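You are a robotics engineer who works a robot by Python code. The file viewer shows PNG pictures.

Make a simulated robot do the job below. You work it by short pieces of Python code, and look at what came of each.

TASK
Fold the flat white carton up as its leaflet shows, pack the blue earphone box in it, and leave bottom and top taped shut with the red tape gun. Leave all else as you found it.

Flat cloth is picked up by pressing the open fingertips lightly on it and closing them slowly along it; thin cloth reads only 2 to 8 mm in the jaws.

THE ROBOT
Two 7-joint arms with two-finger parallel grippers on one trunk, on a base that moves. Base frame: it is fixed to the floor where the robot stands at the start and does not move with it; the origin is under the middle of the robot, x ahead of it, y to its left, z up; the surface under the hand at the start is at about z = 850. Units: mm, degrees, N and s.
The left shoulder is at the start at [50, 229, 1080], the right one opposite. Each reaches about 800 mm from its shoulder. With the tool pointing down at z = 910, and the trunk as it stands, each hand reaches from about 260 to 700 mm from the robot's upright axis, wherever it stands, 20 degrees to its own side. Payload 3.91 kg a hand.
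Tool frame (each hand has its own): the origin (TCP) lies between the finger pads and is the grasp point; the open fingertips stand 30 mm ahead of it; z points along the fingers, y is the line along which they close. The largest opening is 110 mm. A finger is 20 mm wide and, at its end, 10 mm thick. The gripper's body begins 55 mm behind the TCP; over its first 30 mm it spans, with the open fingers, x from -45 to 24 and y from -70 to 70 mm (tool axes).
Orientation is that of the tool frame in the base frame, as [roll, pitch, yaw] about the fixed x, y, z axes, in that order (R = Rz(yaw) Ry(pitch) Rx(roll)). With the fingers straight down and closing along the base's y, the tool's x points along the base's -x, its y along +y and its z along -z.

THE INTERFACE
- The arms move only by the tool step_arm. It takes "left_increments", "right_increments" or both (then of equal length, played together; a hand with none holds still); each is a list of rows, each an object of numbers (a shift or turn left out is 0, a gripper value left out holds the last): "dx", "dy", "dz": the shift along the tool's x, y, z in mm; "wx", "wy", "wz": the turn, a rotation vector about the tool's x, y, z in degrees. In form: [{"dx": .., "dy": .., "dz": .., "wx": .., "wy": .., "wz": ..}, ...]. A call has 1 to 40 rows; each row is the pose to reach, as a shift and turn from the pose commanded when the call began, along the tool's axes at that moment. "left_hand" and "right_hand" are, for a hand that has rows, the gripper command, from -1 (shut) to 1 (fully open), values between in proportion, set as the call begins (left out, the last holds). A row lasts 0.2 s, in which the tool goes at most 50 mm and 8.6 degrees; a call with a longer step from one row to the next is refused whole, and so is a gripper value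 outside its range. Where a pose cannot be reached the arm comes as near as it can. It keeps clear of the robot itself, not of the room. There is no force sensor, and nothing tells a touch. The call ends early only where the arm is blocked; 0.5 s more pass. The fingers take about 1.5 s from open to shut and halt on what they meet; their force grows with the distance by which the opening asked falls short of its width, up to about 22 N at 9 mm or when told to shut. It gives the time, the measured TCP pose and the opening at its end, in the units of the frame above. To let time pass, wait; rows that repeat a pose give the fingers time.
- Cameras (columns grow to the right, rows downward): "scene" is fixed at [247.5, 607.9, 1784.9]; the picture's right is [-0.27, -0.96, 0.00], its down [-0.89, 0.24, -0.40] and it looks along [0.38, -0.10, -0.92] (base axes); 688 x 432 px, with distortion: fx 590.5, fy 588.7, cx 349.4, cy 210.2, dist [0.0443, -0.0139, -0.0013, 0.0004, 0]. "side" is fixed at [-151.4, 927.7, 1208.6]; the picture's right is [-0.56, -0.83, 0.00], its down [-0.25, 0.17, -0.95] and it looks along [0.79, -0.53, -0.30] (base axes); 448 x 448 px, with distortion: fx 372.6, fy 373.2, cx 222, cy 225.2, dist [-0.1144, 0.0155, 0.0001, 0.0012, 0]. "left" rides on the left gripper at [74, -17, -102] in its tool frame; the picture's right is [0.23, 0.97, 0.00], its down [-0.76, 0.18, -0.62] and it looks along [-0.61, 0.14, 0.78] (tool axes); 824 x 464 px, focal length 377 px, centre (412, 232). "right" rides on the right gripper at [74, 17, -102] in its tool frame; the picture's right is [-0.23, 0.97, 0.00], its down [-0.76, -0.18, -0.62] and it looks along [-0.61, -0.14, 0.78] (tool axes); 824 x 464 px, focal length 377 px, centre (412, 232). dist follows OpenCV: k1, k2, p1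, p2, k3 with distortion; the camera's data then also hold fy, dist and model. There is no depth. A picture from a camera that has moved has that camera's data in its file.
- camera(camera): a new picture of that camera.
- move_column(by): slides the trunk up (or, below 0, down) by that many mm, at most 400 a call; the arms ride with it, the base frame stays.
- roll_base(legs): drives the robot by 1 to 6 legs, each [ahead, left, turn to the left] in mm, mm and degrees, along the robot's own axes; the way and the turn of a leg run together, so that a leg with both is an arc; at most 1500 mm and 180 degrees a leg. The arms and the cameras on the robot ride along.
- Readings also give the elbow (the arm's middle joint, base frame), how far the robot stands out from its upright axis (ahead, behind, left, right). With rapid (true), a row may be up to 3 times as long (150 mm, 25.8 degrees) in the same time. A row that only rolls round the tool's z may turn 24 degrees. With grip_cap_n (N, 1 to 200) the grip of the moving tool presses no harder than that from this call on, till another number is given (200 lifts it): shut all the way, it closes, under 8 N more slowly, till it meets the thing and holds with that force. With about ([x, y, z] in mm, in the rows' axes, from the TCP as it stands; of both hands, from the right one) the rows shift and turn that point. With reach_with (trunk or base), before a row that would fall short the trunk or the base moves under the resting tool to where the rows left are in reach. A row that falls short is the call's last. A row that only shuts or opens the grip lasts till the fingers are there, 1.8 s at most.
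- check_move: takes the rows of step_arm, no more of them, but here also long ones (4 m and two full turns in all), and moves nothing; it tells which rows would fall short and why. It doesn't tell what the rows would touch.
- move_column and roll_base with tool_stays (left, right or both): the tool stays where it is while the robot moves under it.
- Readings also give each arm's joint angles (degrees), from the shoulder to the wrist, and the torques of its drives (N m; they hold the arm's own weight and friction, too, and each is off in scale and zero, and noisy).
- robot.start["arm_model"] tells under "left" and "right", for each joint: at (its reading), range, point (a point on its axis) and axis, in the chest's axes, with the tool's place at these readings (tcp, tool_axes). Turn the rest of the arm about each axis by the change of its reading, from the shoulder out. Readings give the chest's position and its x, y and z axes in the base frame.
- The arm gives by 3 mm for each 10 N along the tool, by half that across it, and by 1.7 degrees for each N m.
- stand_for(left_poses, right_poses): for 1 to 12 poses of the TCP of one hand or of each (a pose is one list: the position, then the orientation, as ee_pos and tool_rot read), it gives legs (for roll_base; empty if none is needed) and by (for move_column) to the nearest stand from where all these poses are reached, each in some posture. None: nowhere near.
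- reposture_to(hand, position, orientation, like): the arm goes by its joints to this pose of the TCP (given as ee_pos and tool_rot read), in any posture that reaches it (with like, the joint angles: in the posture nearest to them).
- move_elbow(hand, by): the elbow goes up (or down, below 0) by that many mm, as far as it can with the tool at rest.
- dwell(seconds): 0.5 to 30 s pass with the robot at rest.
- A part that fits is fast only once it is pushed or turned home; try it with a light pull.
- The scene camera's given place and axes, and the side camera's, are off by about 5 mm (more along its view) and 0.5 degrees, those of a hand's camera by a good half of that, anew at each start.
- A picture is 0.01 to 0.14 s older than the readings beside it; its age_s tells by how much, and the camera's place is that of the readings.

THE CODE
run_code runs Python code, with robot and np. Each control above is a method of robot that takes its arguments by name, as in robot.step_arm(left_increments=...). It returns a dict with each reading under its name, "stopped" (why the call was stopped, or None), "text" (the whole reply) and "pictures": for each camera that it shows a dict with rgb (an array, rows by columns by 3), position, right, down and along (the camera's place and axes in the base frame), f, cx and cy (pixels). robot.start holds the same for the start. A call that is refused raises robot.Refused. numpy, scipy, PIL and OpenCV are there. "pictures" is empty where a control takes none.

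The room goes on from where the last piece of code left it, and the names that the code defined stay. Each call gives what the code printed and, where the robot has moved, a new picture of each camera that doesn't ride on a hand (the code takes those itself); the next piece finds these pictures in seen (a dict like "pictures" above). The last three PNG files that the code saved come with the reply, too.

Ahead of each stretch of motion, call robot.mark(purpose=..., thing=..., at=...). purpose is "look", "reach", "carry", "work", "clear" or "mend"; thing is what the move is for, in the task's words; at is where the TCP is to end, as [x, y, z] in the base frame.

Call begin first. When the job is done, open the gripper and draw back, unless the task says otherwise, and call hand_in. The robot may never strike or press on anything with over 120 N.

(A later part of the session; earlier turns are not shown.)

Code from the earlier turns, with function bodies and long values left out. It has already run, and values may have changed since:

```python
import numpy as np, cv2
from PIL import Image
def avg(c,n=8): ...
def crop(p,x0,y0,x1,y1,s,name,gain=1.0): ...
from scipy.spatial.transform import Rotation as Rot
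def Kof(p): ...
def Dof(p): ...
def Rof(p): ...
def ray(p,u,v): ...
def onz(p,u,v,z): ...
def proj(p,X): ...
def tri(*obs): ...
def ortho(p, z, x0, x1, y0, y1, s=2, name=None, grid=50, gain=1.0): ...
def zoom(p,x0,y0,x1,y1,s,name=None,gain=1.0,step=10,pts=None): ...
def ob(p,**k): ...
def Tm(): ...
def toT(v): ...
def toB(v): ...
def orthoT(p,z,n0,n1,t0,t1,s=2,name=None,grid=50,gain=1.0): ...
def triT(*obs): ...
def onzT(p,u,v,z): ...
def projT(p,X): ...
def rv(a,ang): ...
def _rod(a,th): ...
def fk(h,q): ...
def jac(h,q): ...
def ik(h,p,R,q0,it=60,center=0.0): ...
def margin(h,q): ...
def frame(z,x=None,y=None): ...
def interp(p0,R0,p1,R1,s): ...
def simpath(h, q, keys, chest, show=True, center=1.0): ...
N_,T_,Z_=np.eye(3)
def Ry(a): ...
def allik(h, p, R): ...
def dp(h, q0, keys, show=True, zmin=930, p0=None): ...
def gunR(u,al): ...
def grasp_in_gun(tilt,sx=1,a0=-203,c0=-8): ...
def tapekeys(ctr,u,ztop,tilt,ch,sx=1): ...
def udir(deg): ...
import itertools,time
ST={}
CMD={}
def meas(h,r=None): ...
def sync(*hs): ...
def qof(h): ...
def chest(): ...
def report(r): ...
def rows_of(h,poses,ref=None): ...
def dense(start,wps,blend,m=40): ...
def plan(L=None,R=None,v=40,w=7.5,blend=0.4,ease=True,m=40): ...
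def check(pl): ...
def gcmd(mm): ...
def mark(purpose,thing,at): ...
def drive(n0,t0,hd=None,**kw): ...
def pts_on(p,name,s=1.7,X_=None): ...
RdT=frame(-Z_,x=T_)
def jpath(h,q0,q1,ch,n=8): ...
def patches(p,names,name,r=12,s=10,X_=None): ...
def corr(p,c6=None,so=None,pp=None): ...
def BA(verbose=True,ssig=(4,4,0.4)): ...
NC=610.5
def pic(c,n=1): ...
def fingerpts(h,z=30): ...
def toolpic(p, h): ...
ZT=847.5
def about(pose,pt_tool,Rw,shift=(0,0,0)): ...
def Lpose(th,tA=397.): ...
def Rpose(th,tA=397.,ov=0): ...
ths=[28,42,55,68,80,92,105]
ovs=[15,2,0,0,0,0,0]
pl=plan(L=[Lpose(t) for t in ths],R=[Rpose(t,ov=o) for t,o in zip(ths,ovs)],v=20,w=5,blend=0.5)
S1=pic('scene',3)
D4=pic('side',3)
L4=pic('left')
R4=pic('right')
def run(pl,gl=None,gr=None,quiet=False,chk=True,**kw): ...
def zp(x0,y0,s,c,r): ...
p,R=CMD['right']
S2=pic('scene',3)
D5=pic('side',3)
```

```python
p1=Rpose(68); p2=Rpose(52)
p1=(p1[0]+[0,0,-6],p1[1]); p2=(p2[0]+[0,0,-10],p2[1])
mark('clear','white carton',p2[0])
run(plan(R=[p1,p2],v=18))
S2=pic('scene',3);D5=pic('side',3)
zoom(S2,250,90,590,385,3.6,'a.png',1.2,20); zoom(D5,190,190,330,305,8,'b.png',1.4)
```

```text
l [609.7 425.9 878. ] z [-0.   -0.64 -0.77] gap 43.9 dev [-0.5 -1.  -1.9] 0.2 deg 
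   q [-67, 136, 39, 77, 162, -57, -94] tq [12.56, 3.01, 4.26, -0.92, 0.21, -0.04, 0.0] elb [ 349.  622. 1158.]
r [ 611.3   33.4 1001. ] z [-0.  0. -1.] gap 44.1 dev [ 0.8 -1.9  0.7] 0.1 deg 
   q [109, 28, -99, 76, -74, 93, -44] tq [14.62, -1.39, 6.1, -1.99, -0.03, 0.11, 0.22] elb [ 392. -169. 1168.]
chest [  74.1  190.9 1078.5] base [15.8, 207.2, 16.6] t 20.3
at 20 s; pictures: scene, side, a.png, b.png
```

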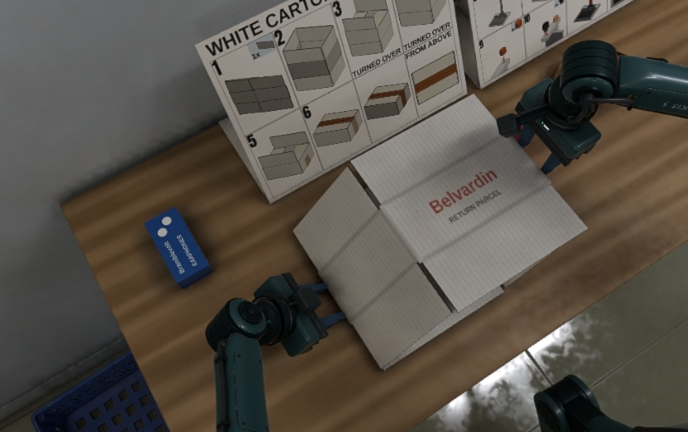

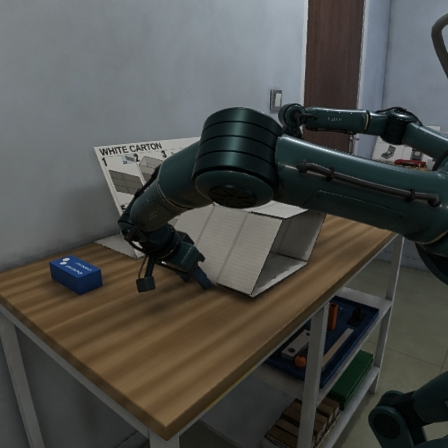

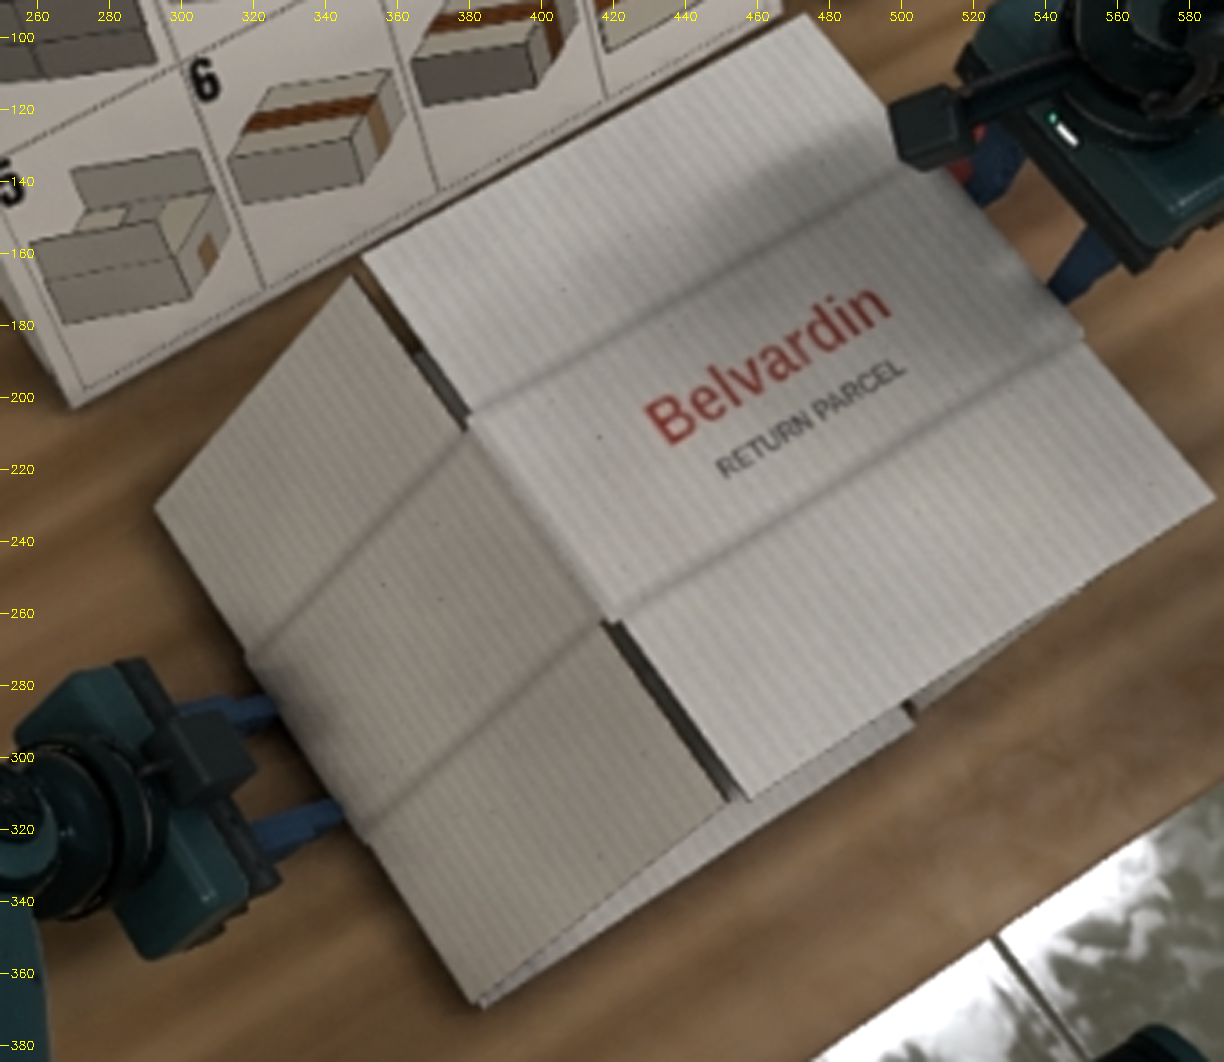

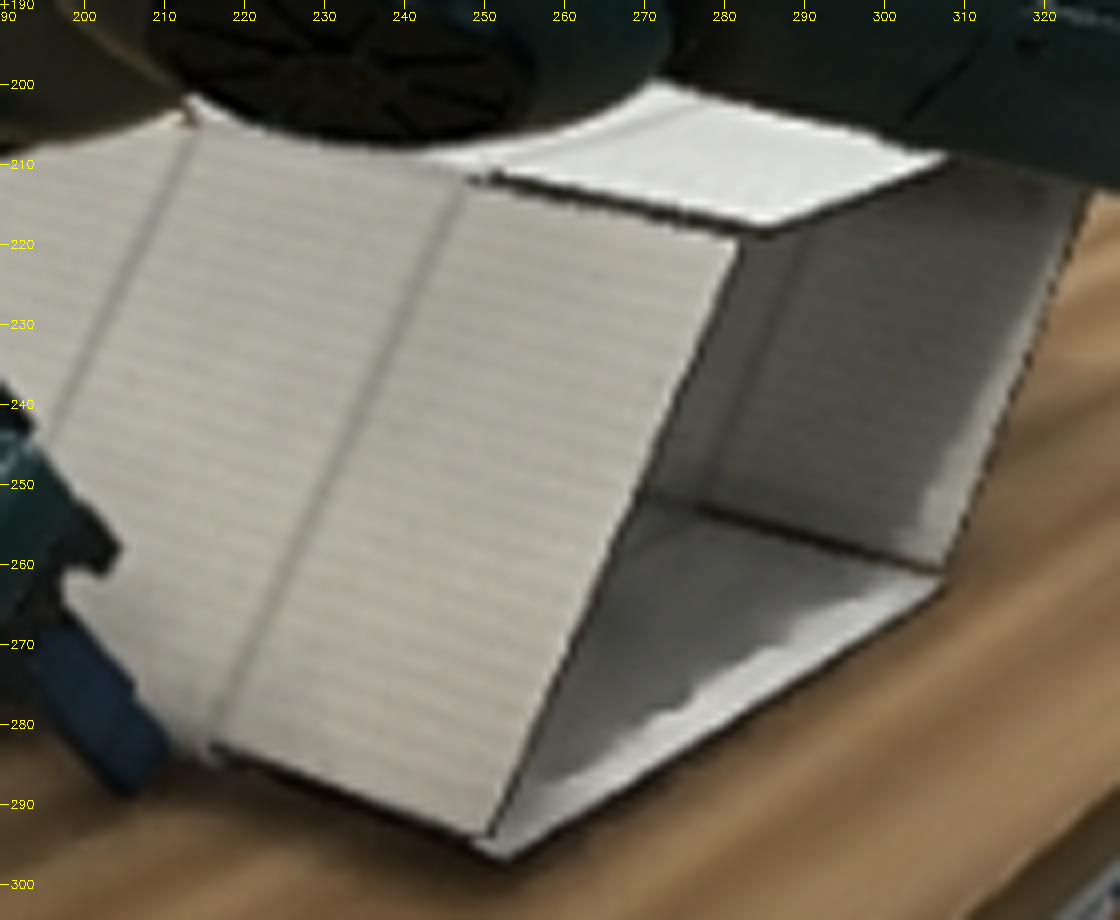

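```python
print('top NL',triT((S2,*zp(250,90,3.6,750,799)),(D5,*zp(190,190,8,765,226))),'bot NL',triT((S2,*zp(250,90,3.6,485,1007)),(D5,*zp(190,190,8,503,857))),'bot NR',triT((S2,*zp(250,90,3.6,914,727)),(D5,*zp(190,190,8,944,582))))
L4=pic('left');R4=pic('right')
zoom(L4,240,100,600,280,4,'a.png',1.6,20);zoom(R4,220,90,620,260,3.6,'b.png',1.3,20)
tq=[]
for i in range(10):
    r=robot.camera(camera='side'); 
    if 'left_joint torques' in r: tq.append(r['left_joint torques']+r['right_joint torques'])
print(r.keys()); 
if tq: print(np.mean(tq,0).round(2),np.std(tq,0).round(2))
```

```text
top NL (array([476.6, 282.7, 990.2]), [0.0, 0.0]) bot NL (array([477. , 392.7, 856.7]), [0.3, 0.3]) bot NR (array([474.7, 160.6, 851.3]), [0.3, 0.3])
dict_keys(['stopped', 'text', 'taken', 'pictures'])
at 20 s; pictures: a.png, b.png
```

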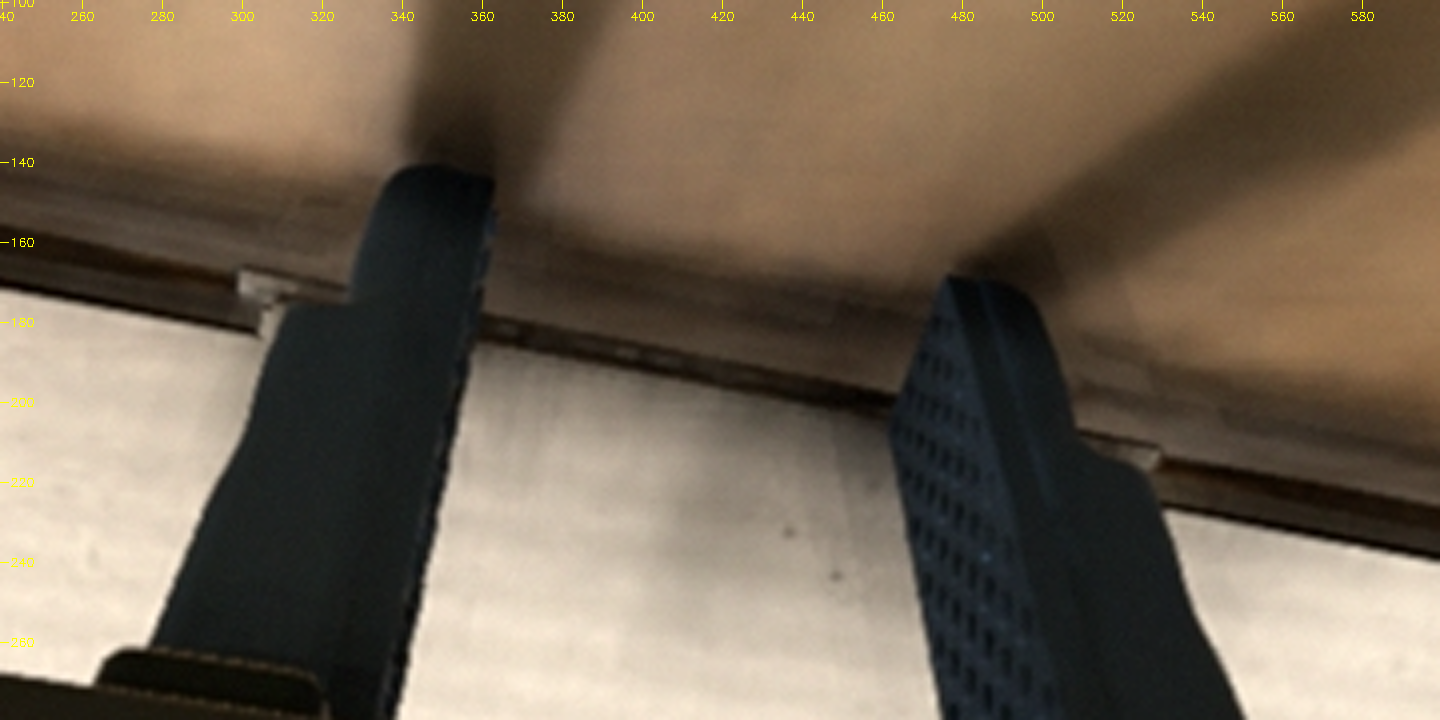

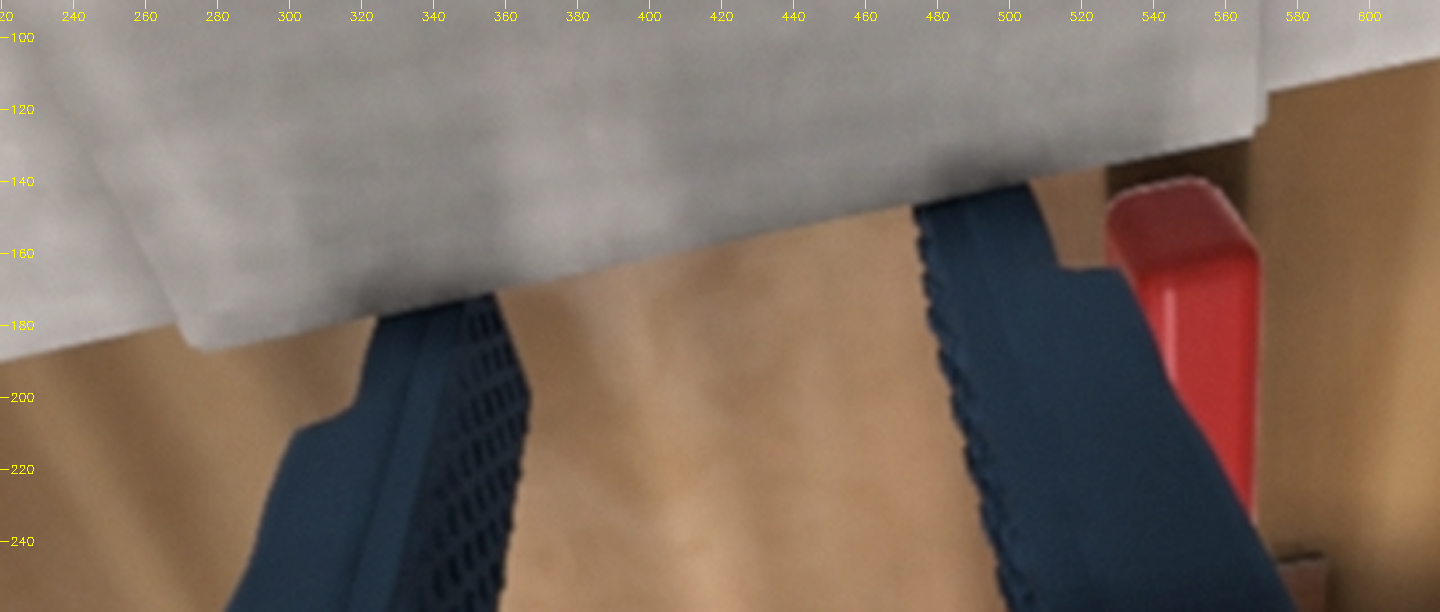

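```python
def Rp2(th): 
    p,R=Rpose(th); return (p+[0,-2,-8],RdT)
mark('clear','white carton',Rp2(28)[0])
run(plan(R=[Rp2(40),Rp2(28)],v=16))
S2=pic('scene',3);D5=pic('side',3);R4=pic('right')
zoom(D5,190,190,340,305,8,'b.png',1.4);zoom(R4,220,90,620,260,3.6,'a.png',1.3,20)
```

```text
l [609.6 425.8 878. ] z [-0.   -0.64 -0.77] gap 43.9 dev [-0.5 -1.1 -1.9] 0.2 deg 
   q [-67, 136, 39, 77, 162, -57, -94] tq [12.56, 2.55, 4.17, -1.07, 0.14, 0.02, 0.09] elb [ 351.  623. 1160.]
r [609.2  -8.5 947.6] z [-0.  0. -1.] gap 44.1 dev [-1.3 -0.2 -0.7] 0.1 deg 
   q [105, 35, -103, 81, -77, 88, -46] tq [14.37, -1.48, 6.58, -1.89, -0.11, 0.24, 0.17] elb [ 381. -202. 1143.]
chest [  74.8  191.2 1080.1] base [15.8, 207.2, 16.6] t 22.0
at 22 s; pictures: scene, side, b.png, a.png
```

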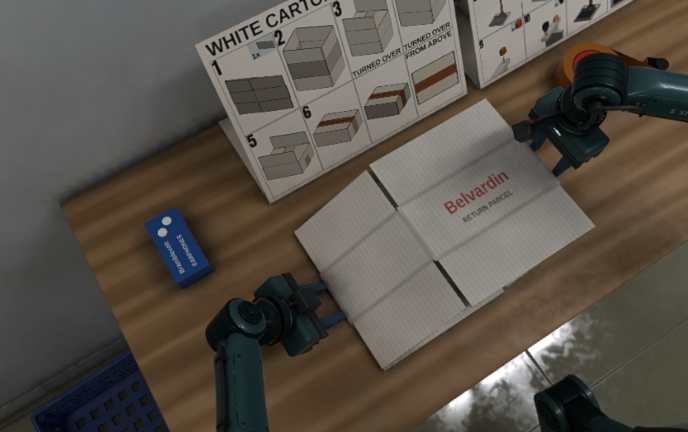

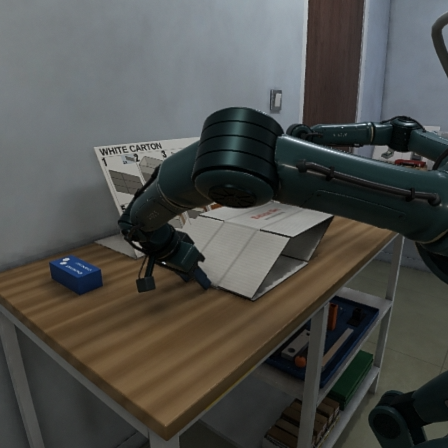

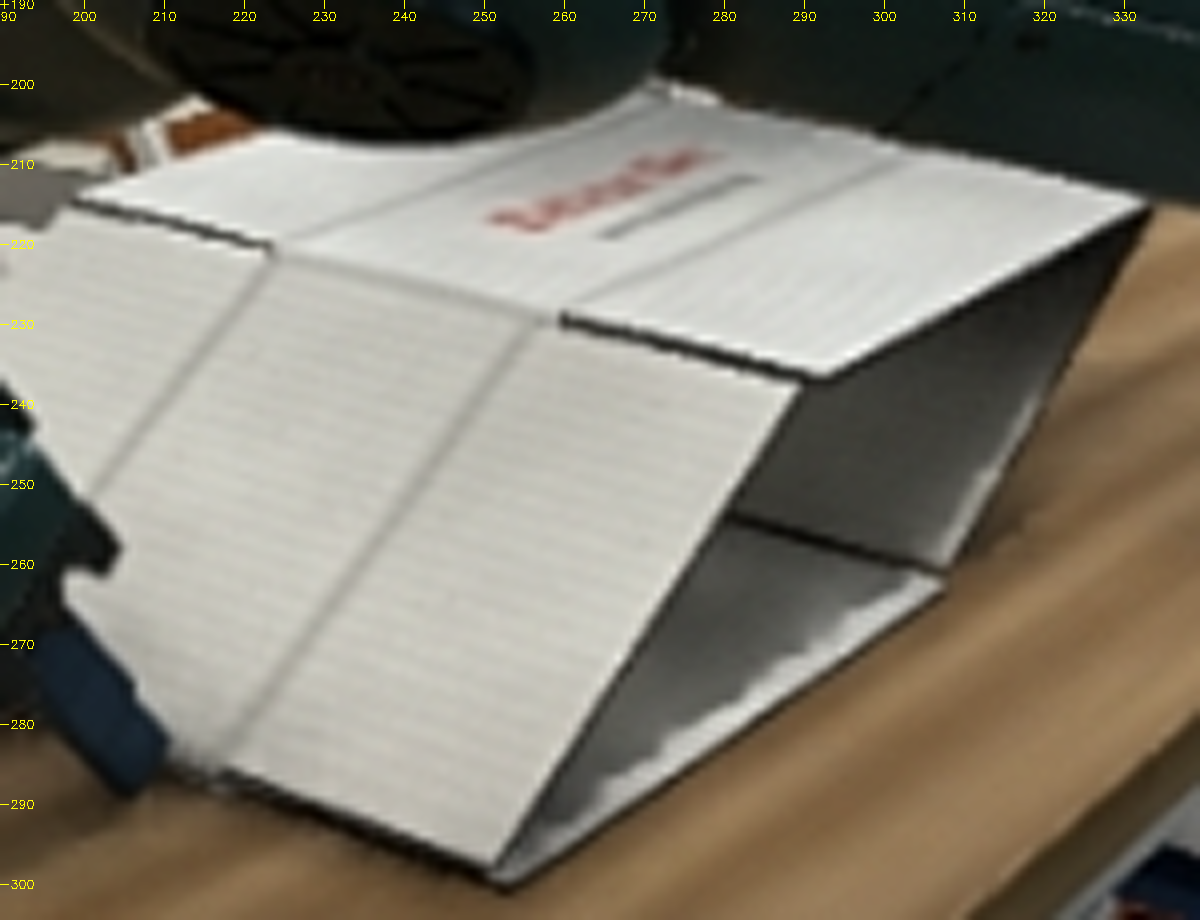

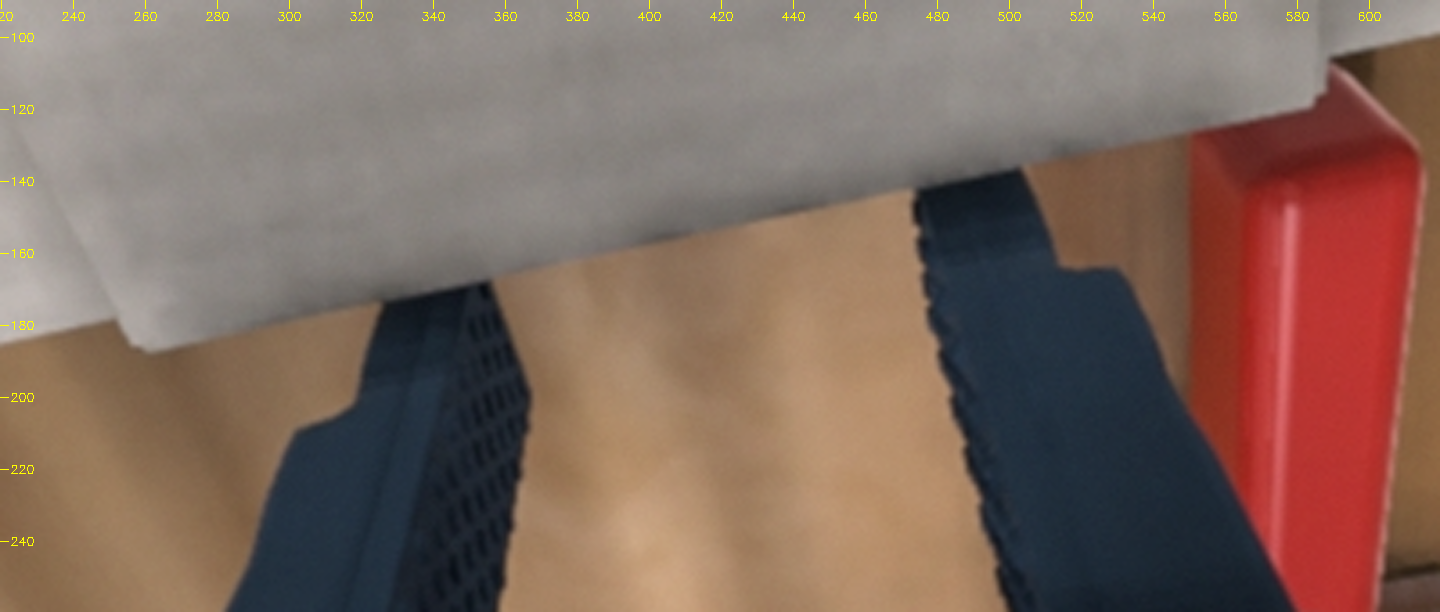

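```python
zoom(S2,280,85,610,385,3.8,'a.png',1.2,20)
def bywidth(p,uv1,uv2,width):
    # two points at equal height, known distance apart
    zs=np.linspace(845,1150,600); d=[np.linalg.norm(onz(corr(p),*uv1,z)-onz(corr(p),*uv2,z)) for z in zs[::20]]
    z=np.interp(-width,-np.array(d),zs[::20]); return onzT(p,*uv1,z),onzT(p,*uv2,z)
zs=np.linspace(900,1000,101); d=[np.linalg.norm(onz(corr(R4),260.5,187.5,z)-onz(corr(R4),585,119,z)) for z in zs]
for w in (100,102): z=np.interp(-w,-np.array(d),zs); print(w,onzT(R4,260.5,187.5,z),onzT(R4,585,119,z))
```

```text
100 [562.8   7.7 942.7] [662.8   7.8 942.7]
102 [561.5   6.7 940.6] [663.5   6.8 940.6]
at 22 s; pictures: a.png
```

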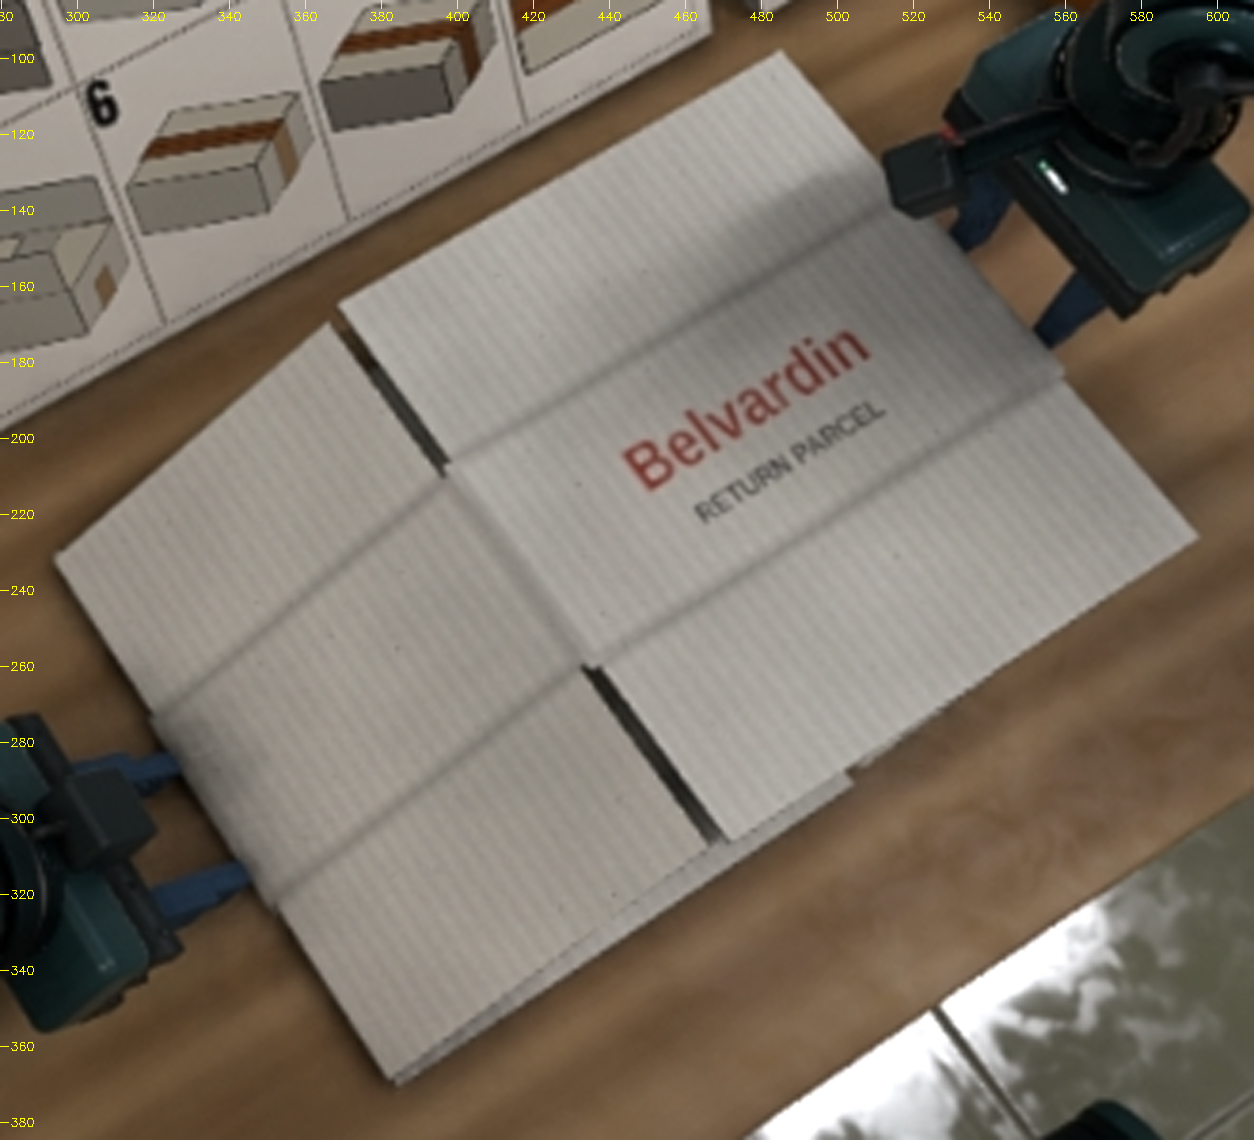

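```python
LL,WW,TH=241.5,171.5,3.7
print(triT((S2,*zp(280,85,3.8,727,841)),(D5,*zp(190,190,8,822,374))),triT((S2,*zp(280,85,3.8,1199,538)),(D5,*zp(190,190,8,1148,202))),triT((S2,*zp(280,85,3.8,398,1085)),(D5,*zp(190,190,8,503,886))))
def tube_pose(pitch,ctr):
    # tube frame: origin mid of top panel's inner face; lying: axes = table axes
    R=rv(T_,pitch); return np.array(ctr,float)+R@np.array([0,0,WW/2]),R
def Lgrip(o,R,gam=30,s=70):
    g=np.radians(gam); return o+R@np.array([-108,s,TH/2]),R@frame([np.cos(g),-np.sin(g),0],y=Z_)
def Rgrip(o,R,th,sx=1,s=85,gam=0):
    a=np.radians(th); e=np.array([0,np.cos(a),-np.sin(a)]); nrm=np.array([0,-np.sin(a),-np.cos(a)]); g=np.radians(gam)
    return o+R@(np.array([-104,-LL/2,0])+s*e+nrm*TH/2),R@frame(np.cos(g)*N_+np.sin(g)*e,x=-sx*e)
for cz in (1080,1180):
  ch=np.array([75,191,cz])
  seq=[('open',0,(611,275,937),90),('mid',45,(590,275,1030),130),('over',90,(580,275,1005),145),('down',90,(580,275,985),90)]
  k=[('grip',*Lgrip(np.array([611,127,937.]),np.eye(3)),ch)]+[(n,*Lgrip(*tube_pose(p,c)),ch) for n,p,c,th in seq]
  dp('left',None,k)
  for sx in (1,-1):
    k=[(n,*Rgrip(*tube_pose(p,c),th,sx),ch) for n,p,c,th in seq]
    print('sx',sx); dp('right',None,k)
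    k=[('up',(480,40,1020),frame([0.7,0.3,-0.7],x=T_+sx*0.5*Z_),ch),('pre',k[0][1]-[90,0,0],k[0][2],ch)]+k
    dp('right',qof('right'),k)
```

```text
(array([476.6, 247.2, 940.6]), [0.7, 0.7]) (array([477.3,  11.9, 936.6]), [2.7, 2.7]) (array([476.7, 392.4, 848.8]), [0.5, 0.5])
left NO SOLUTION on way to open [ 503.  345. 1025.] wrist dist 221
sx 1
r open     q [ 114   -9 -141  128 -157  111  154] marg 4 jump 0 elb [ 409   20 1192] wr [317 152 938]
r mid      q [ 133   34 -101  118  -97   80   45] marg 8 jump 19 elb [ 325 -193 1260] wr [ 398   98 1253]
r over     q [ 120   15 -103   58  -63  102  -13] marg 13 jump 16 elb [ 390  -99 1230] wr [ 619   84 1299]
r down     q [ 133    6 -124   66  -40   87   45] marg 16 jump 10 elb [ 361  -53 1282] wr [ 581  152 1279]
  cost 1848
right NO SOLUTION on way to pre [ 473.   52. 1011.] wrist dist 215
sx -1
r open     q [  61   23  -97  128  -33 -105   88] marg 10 jump 0 elb [ 380 -141  937] wr [317 152 938]
r mid      q [113  34 -79 118  73 -97  41] marg 8 jump 18 elb [ 372 -194 1187] wr [ 398   98 1253]
r over     q [ 118   15  -98   58  113 -104  -12] marg 11 jump 16 elb [ 395 -101 1220] wr [ 619   84 1299]
r down     q [ 123   10 -106   66  123  -95   53] marg 14 jump 11 elb [ 387  -75 1243] wr [ 581  152 1279]
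  cost 1459
right NO SOLUTION on way to pre [ 474.   51. 1012.] wrist dist 222
l grip     q [-10   6 -31 118  -5 -17 -85] marg 26 jump 0 elb [ 88 445 873] wr [338 292 939]
l open     q [ -9  38 -14 136  15 -22 -71] marg 8 jump 8 elb [105 606 932] wr [ 338  440 1025]
l mid      q [ 58  40 -27 117  67 -87 -49] marg 5 jump 17 elb [ 342  612 1068] wr [ 459  440 1285]
l over     q [  81   24  -47   59   88 -103  -56] marg 12 jump 16 elb [ 413  533 1148] wr [ 668  440 1278]
l down     q [  78   25  -47   60   87 -101  -57] marg 14 jump 3 elb [ 410  536 1136] wr [ 668  440 1258]
  cost 1174
sx 1
r open     q [  64   19 -117  115  -33 -108  -71] marg 7 jump 0 elb [ 391 -120 1042] wr [317 152 938]
r mid      q [ 135   29 -120  126   71  -66 -118] marg 10 jump 17 elb [ 332 -171 1369] wr [ 398   98 1253]
r over     q [ 124   15 -126   70  -50   80  -14] marg 0 jump 151 elb [ 385 -101 1338] wr [ 619   84 1299]
r down     q [ 126    7 -128   77  -46   73   50] marg 19 jump 11 elb [ 383  -62 1352] wr [ 581  152 1279]
  cost 12408
right NO SOLUTION on way to pre [ 473.   52. 1011.] wrist dist 218
sx -1
r open     q [ 47  24 -99 115 -46 -97  95] marg 18 jump 0 elb [ 338 -145  980] wr [317 152 938]
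r mid      q [ 94  35 -79 126  55 -98  45] marg 10 jump 17 elb [ 390 -198 1202] wr [ 398   98 1253]
r over     q [ 101   21  -86   70   97 -101   -5] marg 14 jump 14 elb [ 416 -130 1238] wr [ 619   84 1299]
r down     q [103  15 -91  77 101 -95  62] marg 17 jump 11 elb [ 422 -101 1247] wr [ 581  152 1279]
  cost 1157
right NO SOLUTION on way to pre [ 474.   51. 1012.] wrist dist 220
at 22 s; pictures: none, as the robot has not moved
```

```python
ch=np.array([75,191,1200.])
seq=[('open',0,(611,275,937),90),('mid',45,(590,275,1030),130),('over',90,(580,275,1005),145),('down',90,(580,275,985),90)]
gL=Lgrip(np.array([611,127,937.]),np.eye(3),gam=20); preL=(gL[0]-gL[1][:,2]*110+[0,0,45],gL[1])
k=[('pre',*preL,ch),('grip',*gL,ch)]+[(n,*Lgrip(*tube_pose(p,c),gam=20),ch) for n,p,c,th in seq]
rl=dp('left',None,k)
k=[(n,*Rgrip(*tube_pose(p,c),th,-1,s=50),ch) for n,p,c,th in seq]
preR=(k[0][1]+[-100,-110,20],k[0][2])
rr=dp('right',None,[('pre',*preR,ch)]+k)
print('left');jpath('left',qof('left'),rl['pre'],ch,10)
print('right');jpath('right',qof('right'),rr['pre'],ch,10)
Q,E=allik('left',preL[0]-ch,preL[1])
for q,e in list(zip(Q,E))[::4]: print(q.round(0),(e+ch).round(0))
```

```text
l pre      q [-35   6 -33 136 -45 -14 -60] marg 8 jump 0 elb [-40 441 938] wr [221 300 984]
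l grip     q [-16  -3 -29 114 -35 -13 -66] marg 15 jump 8 elb [ 56 392 898] wr [324 262 939]
l open     q [-13  26 -16 136  -5 -26 -64] marg 8 jump 8 elb [ 80 553 923] wr [ 324  410 1025]
l mid      q [ 57  36 -28 120  55 -96 -45] marg 4 jump 20 elb [ 352  592 1076] wr [ 449  410 1295]
l over     q [  86   25  -61   59   90 -100  -55] marg 15 jump 17 elb [ 414  535 1190] wr [ 668  410 1292]
l down     q [ 84  25 -61  60  89 -99 -55] marg 16 jump 2 elb [ 412  537 1178] wr [ 668  410 1272]
  cost 1515
r pre      q [  35   48 -101  141  -63  -98   91] marg 3 jump 0 elb [ 249 -256 1016] wr [217  42 993]
r open     q [ 45  24 -95 117 -47 -95  91] marg 8 jump 7 elb [ 329 -147  992] wr [317 152 973]
r mid      q [ 92  30 -78 120  53 -98  44] marg 13 jump 16 elb [ 404 -174 1215] wr [ 417  121 1272]
r over     q [100  14 -89  62  97 -98  -7] marg 17 jump 16 elb [ 425  -95 1254] wr [ 639  112 1299]
r down     q [100  12 -91  66  98 -95  55] marg 20 jump 10 elb [ 428  -81 1252] wr [ 616  152 1279]
  cost 1280
left
  0.00 [607. 430. 999.] [ 0.   -0.64 -0.77] elb [ 346.  624. 1277.]
  0.10 [561. 553. 939.] [ 0.06 -0.42 -0.9 ] elb [ 294.  673. 1264.]
  0.20 [493. 641. 882.] [ 0.08 -0.24 -0.97] elb [ 235.  708. 1241.]
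  0.30 [420. 686. 827.] [ 0.09 -0.13 -0.99] elb [ 174.  727. 1208.]
  0.40 [356. 684. 775.] [ 0.13 -0.08 -0.99] elb [ 114.  729. 1168.]
  0.50 [313. 639. 733.] [ 0.22 -0.09 -0.97] elb [  60.  714. 1122.]
  0.60 [298. 560. 711.] [ 0.35 -0.16 -0.92] elb [  16.  682. 1075.]
  0.70 [309. 461. 722.] [ 0.53 -0.26 -0.81] elb [ -18.  637. 1029.]
  0.80 [338. 362. 773.] [ 0.71 -0.35 -0.61] elb [-38. 579. 988.]
  0.90 [373. 281. 864.] [ 0.86 -0.39 -0.33] elb [-45. 512. 957.]
  1.00 [400. 235. 984.] [ 0.94 -0.34 -0.  ] elb [-40. 441. 938.]
right
  0.00 [ 611.   -4. 1067.] [-0.  0. -1.] elb [ 383. -199. 1264.]
  0.10 [ 605.   55. 1010.] [ 0.06  0.25 -0.97] elb [ 385. -205. 1232.]
  0.20 [585. 112. 973.] [ 0.1   0.5  -0.86] elb [ 383. -211. 1200.]
  0.30 [558. 162. 956.] [ 0.14  0.71 -0.69] elb [ 377. -217. 1169.]
  0.40 [530. 197. 957.] [ 0.2   0.86 -0.47] elb [ 367. -223. 1140.]
  0.50 [505. 215. 969.] [ 0.31  0.92 -0.24] elb [ 354. -229. 1112.]
  0.60 [486. 213. 986.] [ 0.46  0.89 -0.03] elb [ 338. -234. 1087.]
  0.70 [ 472.  191. 1000.] [0.64 0.76 0.11] elb [ 319. -240. 1065.]
  0.80 [ 458.  152. 1007.] [0.82 0.55 0.16] elb [ 297. -245. 1045.]
  0.90 [ 438.  101. 1003.] [0.95 0.29 0.12] elb [ 274. -250. 1029.]
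  1.00 [407.  42. 993.] [ 1. -0. -0.] elb [ 249. -256. 1016.]
[ -40.   -2.  -29.  136.   -9.  -10. -100.] [-61. 399. 952.]
[-30.  13. -38. 136. -59. -22. -42.] [-14. 479. 928.]
[-16.  26. -51. 136. -67. -39. -25.] [ 57. 544. 923.]
[  2.  36. -69. 136. -67. -56. -15.] [141. 586. 938.]
[ 25.  39. -91. 136. -64. -73.  -6.] [230. 600. 970.]
[  47.   35. -113.  136.  -58.  -90.    3.] [ 313.  584. 1015.]
[  65.   26. -130.  136.  -50. -105.   14.] [ 379.  541. 1069.]
[ -44.  -10.  -25.  136.   36.  -12. -150.] [-74. 357. 970.]
[-33.  10. -35. 136. 126.  18. 131.] [-28. 460. 933.]
[-20.  23. -47. 136. 114.  35. 152.] [ 37. 530. 923.]
[ -3.  34. -64. 136. 113.  52. 163.] [119. 578. 932.]
[ 19.  39. -85. 136. 115.  69. 171.] [208. 599. 960.]
[  72.   19. -137.  136.  136.  112. -159.] [ 404.  510. 1096.]
[ -44.  -10.  -25.  136. -144.   12.   30.] [-74. 357. 970.]
at 22 s; pictures: none, as the robot has not moved
```

```python
def sweep(h,q0,q1,ch,n=12):
    P=[fk(h,q0+(q1-q0)*s) for s in np.linspace(0,1,n+1)]
    tc=np.array([p[0] for p in P])+ch; tips=np.array([p[0]+30*p[1][:,2] for p in P])+ch
    a,b=tc[0],tc[-1]; u=(b-a)/max(np.linalg.norm(b-a),1); s=np.clip((tc-a)@u,0,np.linalg.norm(b-a)); dev=np.linalg.norm(tc-a-np.outer(s,u),axis=1).max()
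    return dev,tc[:,2].min(),np.linalg.norm(np.diff(tc,axis=0),axis=1).sum(),tc[:,1].max()
out=[]
q0=qof('left')
for n_,t_,z_,pit in itertools.product((380,430,480),(280,360,440),(1000,1060,1120),(0,20,40,60)):
    R=rv(T_,pit)@gL[1]; p=np.array([n_,t_,z_],float)
    Q,E=allik('left',p-ch,R)
    for q in Q[::3]:
        if q[1]>90 or margin('left',q).min()<5 or q[5]>0: continue
        d,zm,ln,tm=sweep('left',q0,q,ch,8)
        if d<190 and zm>min(z_,999)-45: out.append((round(ln+np.linalg.norm(p-preL[0])+2*pit),round(d),round(zm),round(tm),n_,t_,z_,pit,q.round(0).astype(int).tolist()))
out.sort(); print(len(out)); [print(o) for o in out[:12]]
```

```text
8
(734, 150, 999, 587, 480, 440, 1060, 60, [34, 74, -25, 133, 78, -72, -45])
(739, 147, 999, 581, 480, 440, 1060, 60, [24, 61, -9, 133, 73, -85, -48])
(746, 159, 969, 598, 480, 440, 1000, 60, [20, 72, -23, 132, 68, -65, -46])
(752, 155, 961, 592, 480, 440, 1000, 60, [11, 59, -9, 132, 64, -78, -52])
(764, 147, 999, 580, 480, 440, 1120, 60, [43, 66, -18, 131, 84, -87, -44])
(768, 156, 999, 586, 480, 440, 1060, 60, [22, 47, -1, 133, 67, -99, -53])
(782, 153, 999, 581, 480, 440, 1120, 60, [37, 53, -6, 131, 78, -101, -46])
(799, 165, 999, 602, 480, 440, 1120, 60, [67, 78, -48, 131, 89, -73, -43])
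at 22 s; pictures: none, as the robot has not moved
```

```python
out=[]; q0=qof('right'); gR=k[0][1:3]
for n_,t_,z_,pit,yw in itertools.product((420,460,500),(-60,20,80),(1040,1090,1140),(0,20,40,60),(0,25)):
    R=rv(Z_,yw)@rv(T_,pit)@gR[1]; p=np.array([n_,t_,z_],float)
    Q,E=allik('right',p-ch,R)
    for q in Q[::4]:
        if q[1]>90 or margin('right',q).min()<6 or q[5]>0: continue
        d,zm,ln,tm=sweep('right',q0,q,ch,8)
        if d<190 and zm>max(min(z_,1067)-45,1005): out.append((round(ln+np.linalg.norm(p-gR[0]+[60,0,0])+pit+yw),round(d),round(zm),round(tm),n_,t_,z_,pit,yw,q.round(0).astype(int).tolist()))
out.sort(); print(len(out)); [print(o) for o in out[:10]]
qLm=np.array([24,61,-9,133,73,-85,-48.])
kk=[('a',(470,300,985),rv(T_,20)@gL[1],ch),('pre',gL[0]-gL[1][:,2]*62,gL[1],ch),('grip',*gL,ch)]+[(n,*Lgrip(*tube_pose(p,c),gam=20),ch) for n,p,c,th in seq]
dp('left',qLm,kk);
```

```text
12
(463, 106, 1006, 174, 500, 80, 1040, 0, 25, [90, 49, -132, 137, -42, -73, 118])
(565, 171, 1026, 239, 500, 80, 1040, 0, 0, [76, 35, -116, 135, -29, -107, 105])
(579, 168, 1015, 240, 500, 80, 1040, 0, 0, [54, 40, -94, 135, -39, -96, 89])
(623, 178, 1005, 255, 500, 80, 1040, 0, 0, [30, 37, -72, 135, -46, -83, 76])
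(687, 127, 1040, 91, 500, -60, 1040, 40, 25, [106, 85, -116, 137, 51, -41, 45])
(707, 153, 1067, 201, 500, 80, 1140, 40, 25, [139, 46, -128, 138, 60, -47, 82])
(759, 173, 1067, 201, 500, 80, 1140, 40, 25, [113, 54, -99, 138, 60, -63, 71])
(840, 187, 1040, 141, 500, -60, 1040, 60, 0, [106, 68, -106, 133, 65, -73, 69])
(868, 178, 1040, 145, 500, -60, 1040, 40, 25, [10, 73, -13, 137, 54, -56, 29])
(887, 182, 1040, 130, 500, -60, 1040, 60, 25, [84, 75, -82, 130, 74, -66, 32])
left NO SOLUTION on way to a [ 476.  370. 1024.] wrist dist 223
at 22 s; pictures: none, as the robot has not moved
```

```python
def column(by,**kw):
    r=robot.move_column(by=float(by),**kw); ST['r']=r
    if 'tool_stays' not in kw:
        for h in CMD: CMD[h]=(CMD[h][0]+[0,0,by],CMD[h][1])
    return r
def repost(h,p,R,like):
    e=Rot.from_matrix(Tm()@R).as_euler('xyz',degrees=True)
    r=robot.reposture_to(hand=h,position=[float(v) for v in toB(p)],orientation=[float(v) for v in e],like=[float(v) for v in like]); ST['r']=r; CMD[h]=(np.array(p,float),R); return r
wa=((520,400,995),rv(T_,40)@gL[1]); wb=((450,290,980),rv(T_,10)@gL[1]); pre=(gL[0]-gL[1][:,2]*64,gL[1])
assert dp('left',qLm,[('a',*wa,ch),('b',*wb,ch),('pre',*pre,ch),('grip',*gL,ch)]+[(n,*Lgrip(*tube_pose(p,c),gam=20),ch) for n,p,c,th in seq])
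mark('clear','white carton',CMD['right'][0]+[0,0,120])
r=column(120); report(r)
mark('reach','white carton',[500,80,1040])
r=repost('right',[500,80,1040],rv(Z_,25)@gR[1],[90,49,-132,137,-42,-73,118]); report(r)
mark('reach','white carton',[480,440,1060])
r=repost('left',[480,440,1060],rv(T_,60)@gL[1],qLm); report(r)
```

```text
l a        q [  7  45 -12 134  39 -67 -58] marg 9 jump 18 elb [172 636 981] wr [ 383  465 1110]
l b        q [-25  11 -22 139  -7 -32 -80] marg 2 jump 18 elb [ 15 472 914] wr [ 274  355 1011]
l pre      q [-30  -2 -27 123 -26  -7 -80] marg 12 jump 13 elb [-14 398 923] wr [264 284 939]
l grip     q [-18  -7 -26 114 -19 -11 -85] marg 16 jump 12 elb [ 47 373 903] wr [324 262 939]
l open     q [-14  22 -13 136   3 -26 -75] marg 8 jump 7 elb [ 72 532 915] wr [ 324  410 1025]
l mid      q [ 55  32 -25 120  52 -99 -48] marg 4 jump 21 elb [ 356  576 1062] wr [ 449  410 1295]
l over     q [  86   25  -61   59   90 -100  -55] marg 15 jump 17 elb [ 414  535 1190] wr [ 668  410 1292]
l down     q [ 84  25 -61  60  89 -99 -55] marg 16 jump 2 elb [ 412  537 1178] wr [ 668  410 1272]
  cost 2571
l [609.5 425.3 997.3] z [-0.   -0.63 -0.77] gap 43.9 dev [-0.7 -1.6 -2.6] 0.0 deg 
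   q [-67, 137, 39, 77, 163, -56, -95] tq [15.0, 1.96, 4.62, -1.29, 0.33, -0.09, 0.1] elb [ 351.  622. 1278.]
r [ 609.    -8.3 1067. ] z [-0. -0. -1.] gap 44.1 dev [-1.5 -0.  -1.3] 0.1 deg 
   q [105, 35, -103, 81, -77, 88, -46] tq [14.55, -1.11, 6.54, -2.41, -0.1, 0.19, 0.16] elb [ 380. -203. 1268.]
chest [  75.9  191.3 1201.8] base [15.8, 207.3, 16.6] t 24.0
l [609.3 425.6 996.7] z [-0.   -0.64 -0.77] gap 43.9 dev [-0.9 -1.3 -3.2] 0.2 deg 
   q [-67, 137, 38, 77, 163, -56, -95] tq [14.68, 2.77, 4.82, -1.27, 0.31, -0.05, 0.02] elb [ 350.  620. 1278.]
r [ 500.4   81.1 1039.3] z [0.9  0.43 0.  ] gap 44.1 dev [ 0.4  1.1 -0.7] 0.3 deg 
   q [84, 52, -125, 136, -43, -69, 115] tq [8.57, 0.24, 5.18, 1.98, -0.95, -0.41, 0.2] elb [ 323. -272. 1168.]
chest [  75.1  191.4 1199.8] base [15.8, 207.3, 16.6] t 27.9
l [ 480.5  440.4 1061.6] z [ 0.47 -0.34 -0.81] gap 43.9 dev [0.5 0.4 1.6] 0.2 deg 
   q [23, 64, -9, 134, 74, -83, -47] tq [7.49, 6.91, 4.52, 1.34, -0.11, 0.4, 0.0] elb [ 204.  695. 1082.]
r [ 500.2   80.4 1039.2] z [0.9  0.43 0.  ] gap 44.1 dev [ 0.2  0.4 -0.8] 0.4 deg 
   q [84, 52, -125, 136, -43, -69, 115] tq [8.95, 0.18, 4.91, 1.97, -0.96, -0.31, 0.21] elb [ 323. -271. 1166.]
chest [  76.7  191.6 1202.4] base [15.8, 207.2, 16.6] t 31.5
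at 31 s; pictures: scene, side
```

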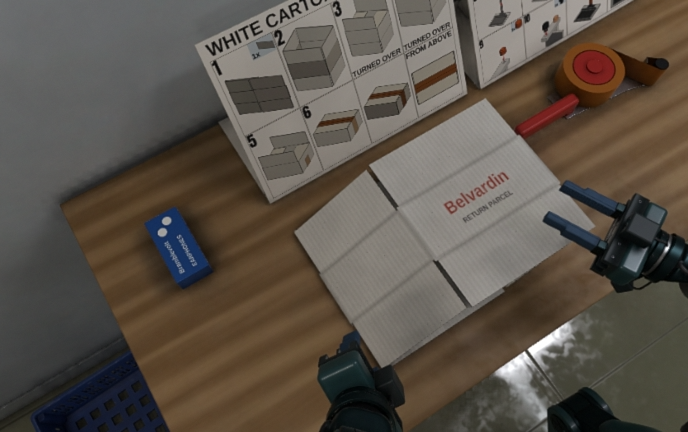

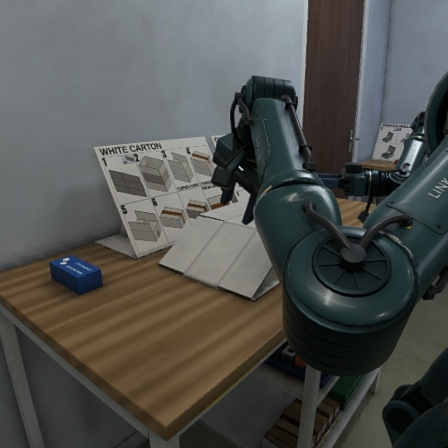

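```python
gL=Lgrip(np.array([611,129,936.6]),np.eye(3),gam=20); pre=(gL[0]-gL[1][:,2]*68,gL[1]); print(gL[0])
rw=(np.array([432,30,995.]),gR[1])
rr_=[interp(*CMD['right'],*rw,s) for s in (0.35,0.7,1,1)]
pl=plan(L=[wa,wb,pre,gL],R=rr_,v=38,blend=[0.5,0.5,0.3])
mark('reach','white carton',gL[0])
run(pl,gl=32,gr=36)
L5=pic('left'); Image.fromarray(L5['rgb']).save('a.png')
```

```text
[503.   199.   938.45]
l [503.2 199.1 938.8] z [ 0.94 -0.34  0.  ] gap 31.9 dev [0.2 0.1 0.3] 0.0 deg 
   q [1, 18, -50, 115, -62, -35, -19] tq [5.54, -0.96, 1.76, 5.08, -0.43, 0.2, -0.1] elb [145. 503. 900.]
r [432.5  30.7 993.9] z [ 1.    0.01 -0.  ] gap 36.0 dev [ 0.5  0.7 -1.1] 0.4 deg 
   q [54, 48, -114, 140, -54, -102, 100] tq [7.05, 1.73, 3.34, 3.62, -1.11, -0.03, 0.22] elb [ 293. -261. 1062.]
chest [  74.9  190.1 1200.6] base [15.7, 207.2, 16.6] t 35.1
at 35 s; pictures: scene, side, a.png
```

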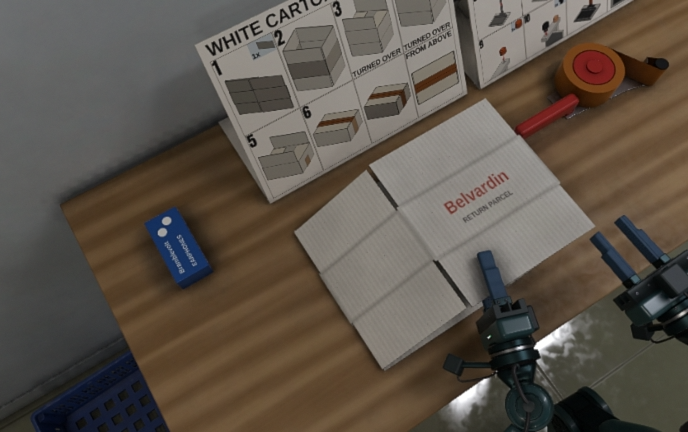

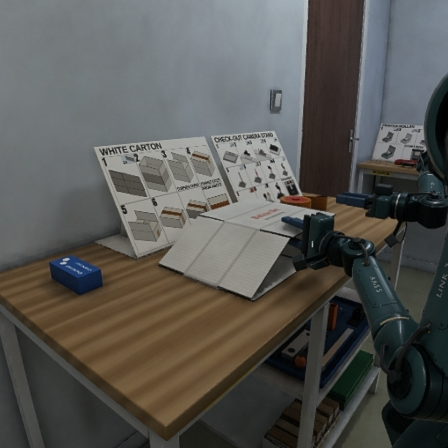

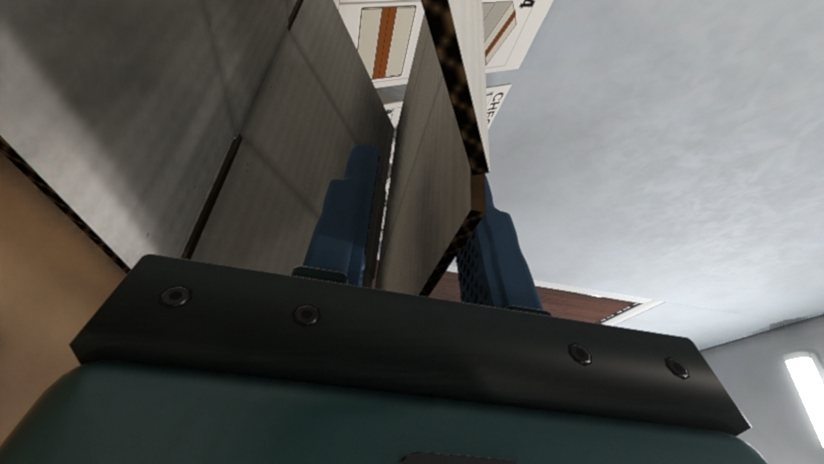

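```python
def grip(gl=None,gr=None,rows=1,quiet=False,**kw):
    a={}
    for h,g in (('left',gl),('right',gr)):
        if g is not None: a[h+'_increments']=[{}]*rows; a[h+'_hand']=gcmd(g)
    r=robot.step_arm(**a,**kw); ST['r']=r
    if not quiet: print('gaps',r['left_finger_gap'],r['right_finger_gap'],r['stopped'])
    return r
mark('work','white carton',[503,347.5,1024.5])
grip(gl=0)
arc=[(np.array([503,347.5-WW*np.cos(np.radians(t)),853+WW*np.sin(np.radians(t))]),gL[1]) for t in (42,54,66,78,90)]
run(plan(L=arc,v=28,blend=0.5))
S3=pic('scene',3);D6=pic('side',3);R5=pic('right',2)
zoom(S3,250,90,590,385,3.6,'a.png',1.2,20); zoom(D6,190,170,340,305,7,'b.png',1.4); Image.fromarray(R5['rgb']).save('c.png')
```

```text
gaps 3.2 36.0 None
l [ 502.2  344.6 1025.5] z [ 0.94 -0.34 -0.01] gap 3.2 dev [-0.8 -2.9  1. ] 0.3 deg 
   q [-1, 49, -33, 137, -36, -36, -19] tq [6.03, 3.79, 3.58, 4.22, -0.63, 0.29, -0.09] elb [143. 649. 987.]
r [432.6  30.6 994. ] z [ 1.    0.   -0.01] gap 36.0 dev [ 0.6  0.6 -1. ] 0.4 deg 
   q [54, 48, -114, 140, -54, -102, 100] tq [6.6, 1.06, 3.37, 3.38, -1.1, -0.11, 0.17] elb [ 293. -261. 1062.]
chest [  74.8  190.1 1200.7] base [15.8, 207.2, 16.6] t 37.8
at 38 s; pictures: scene, side, a.png, b.png, c.png
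```

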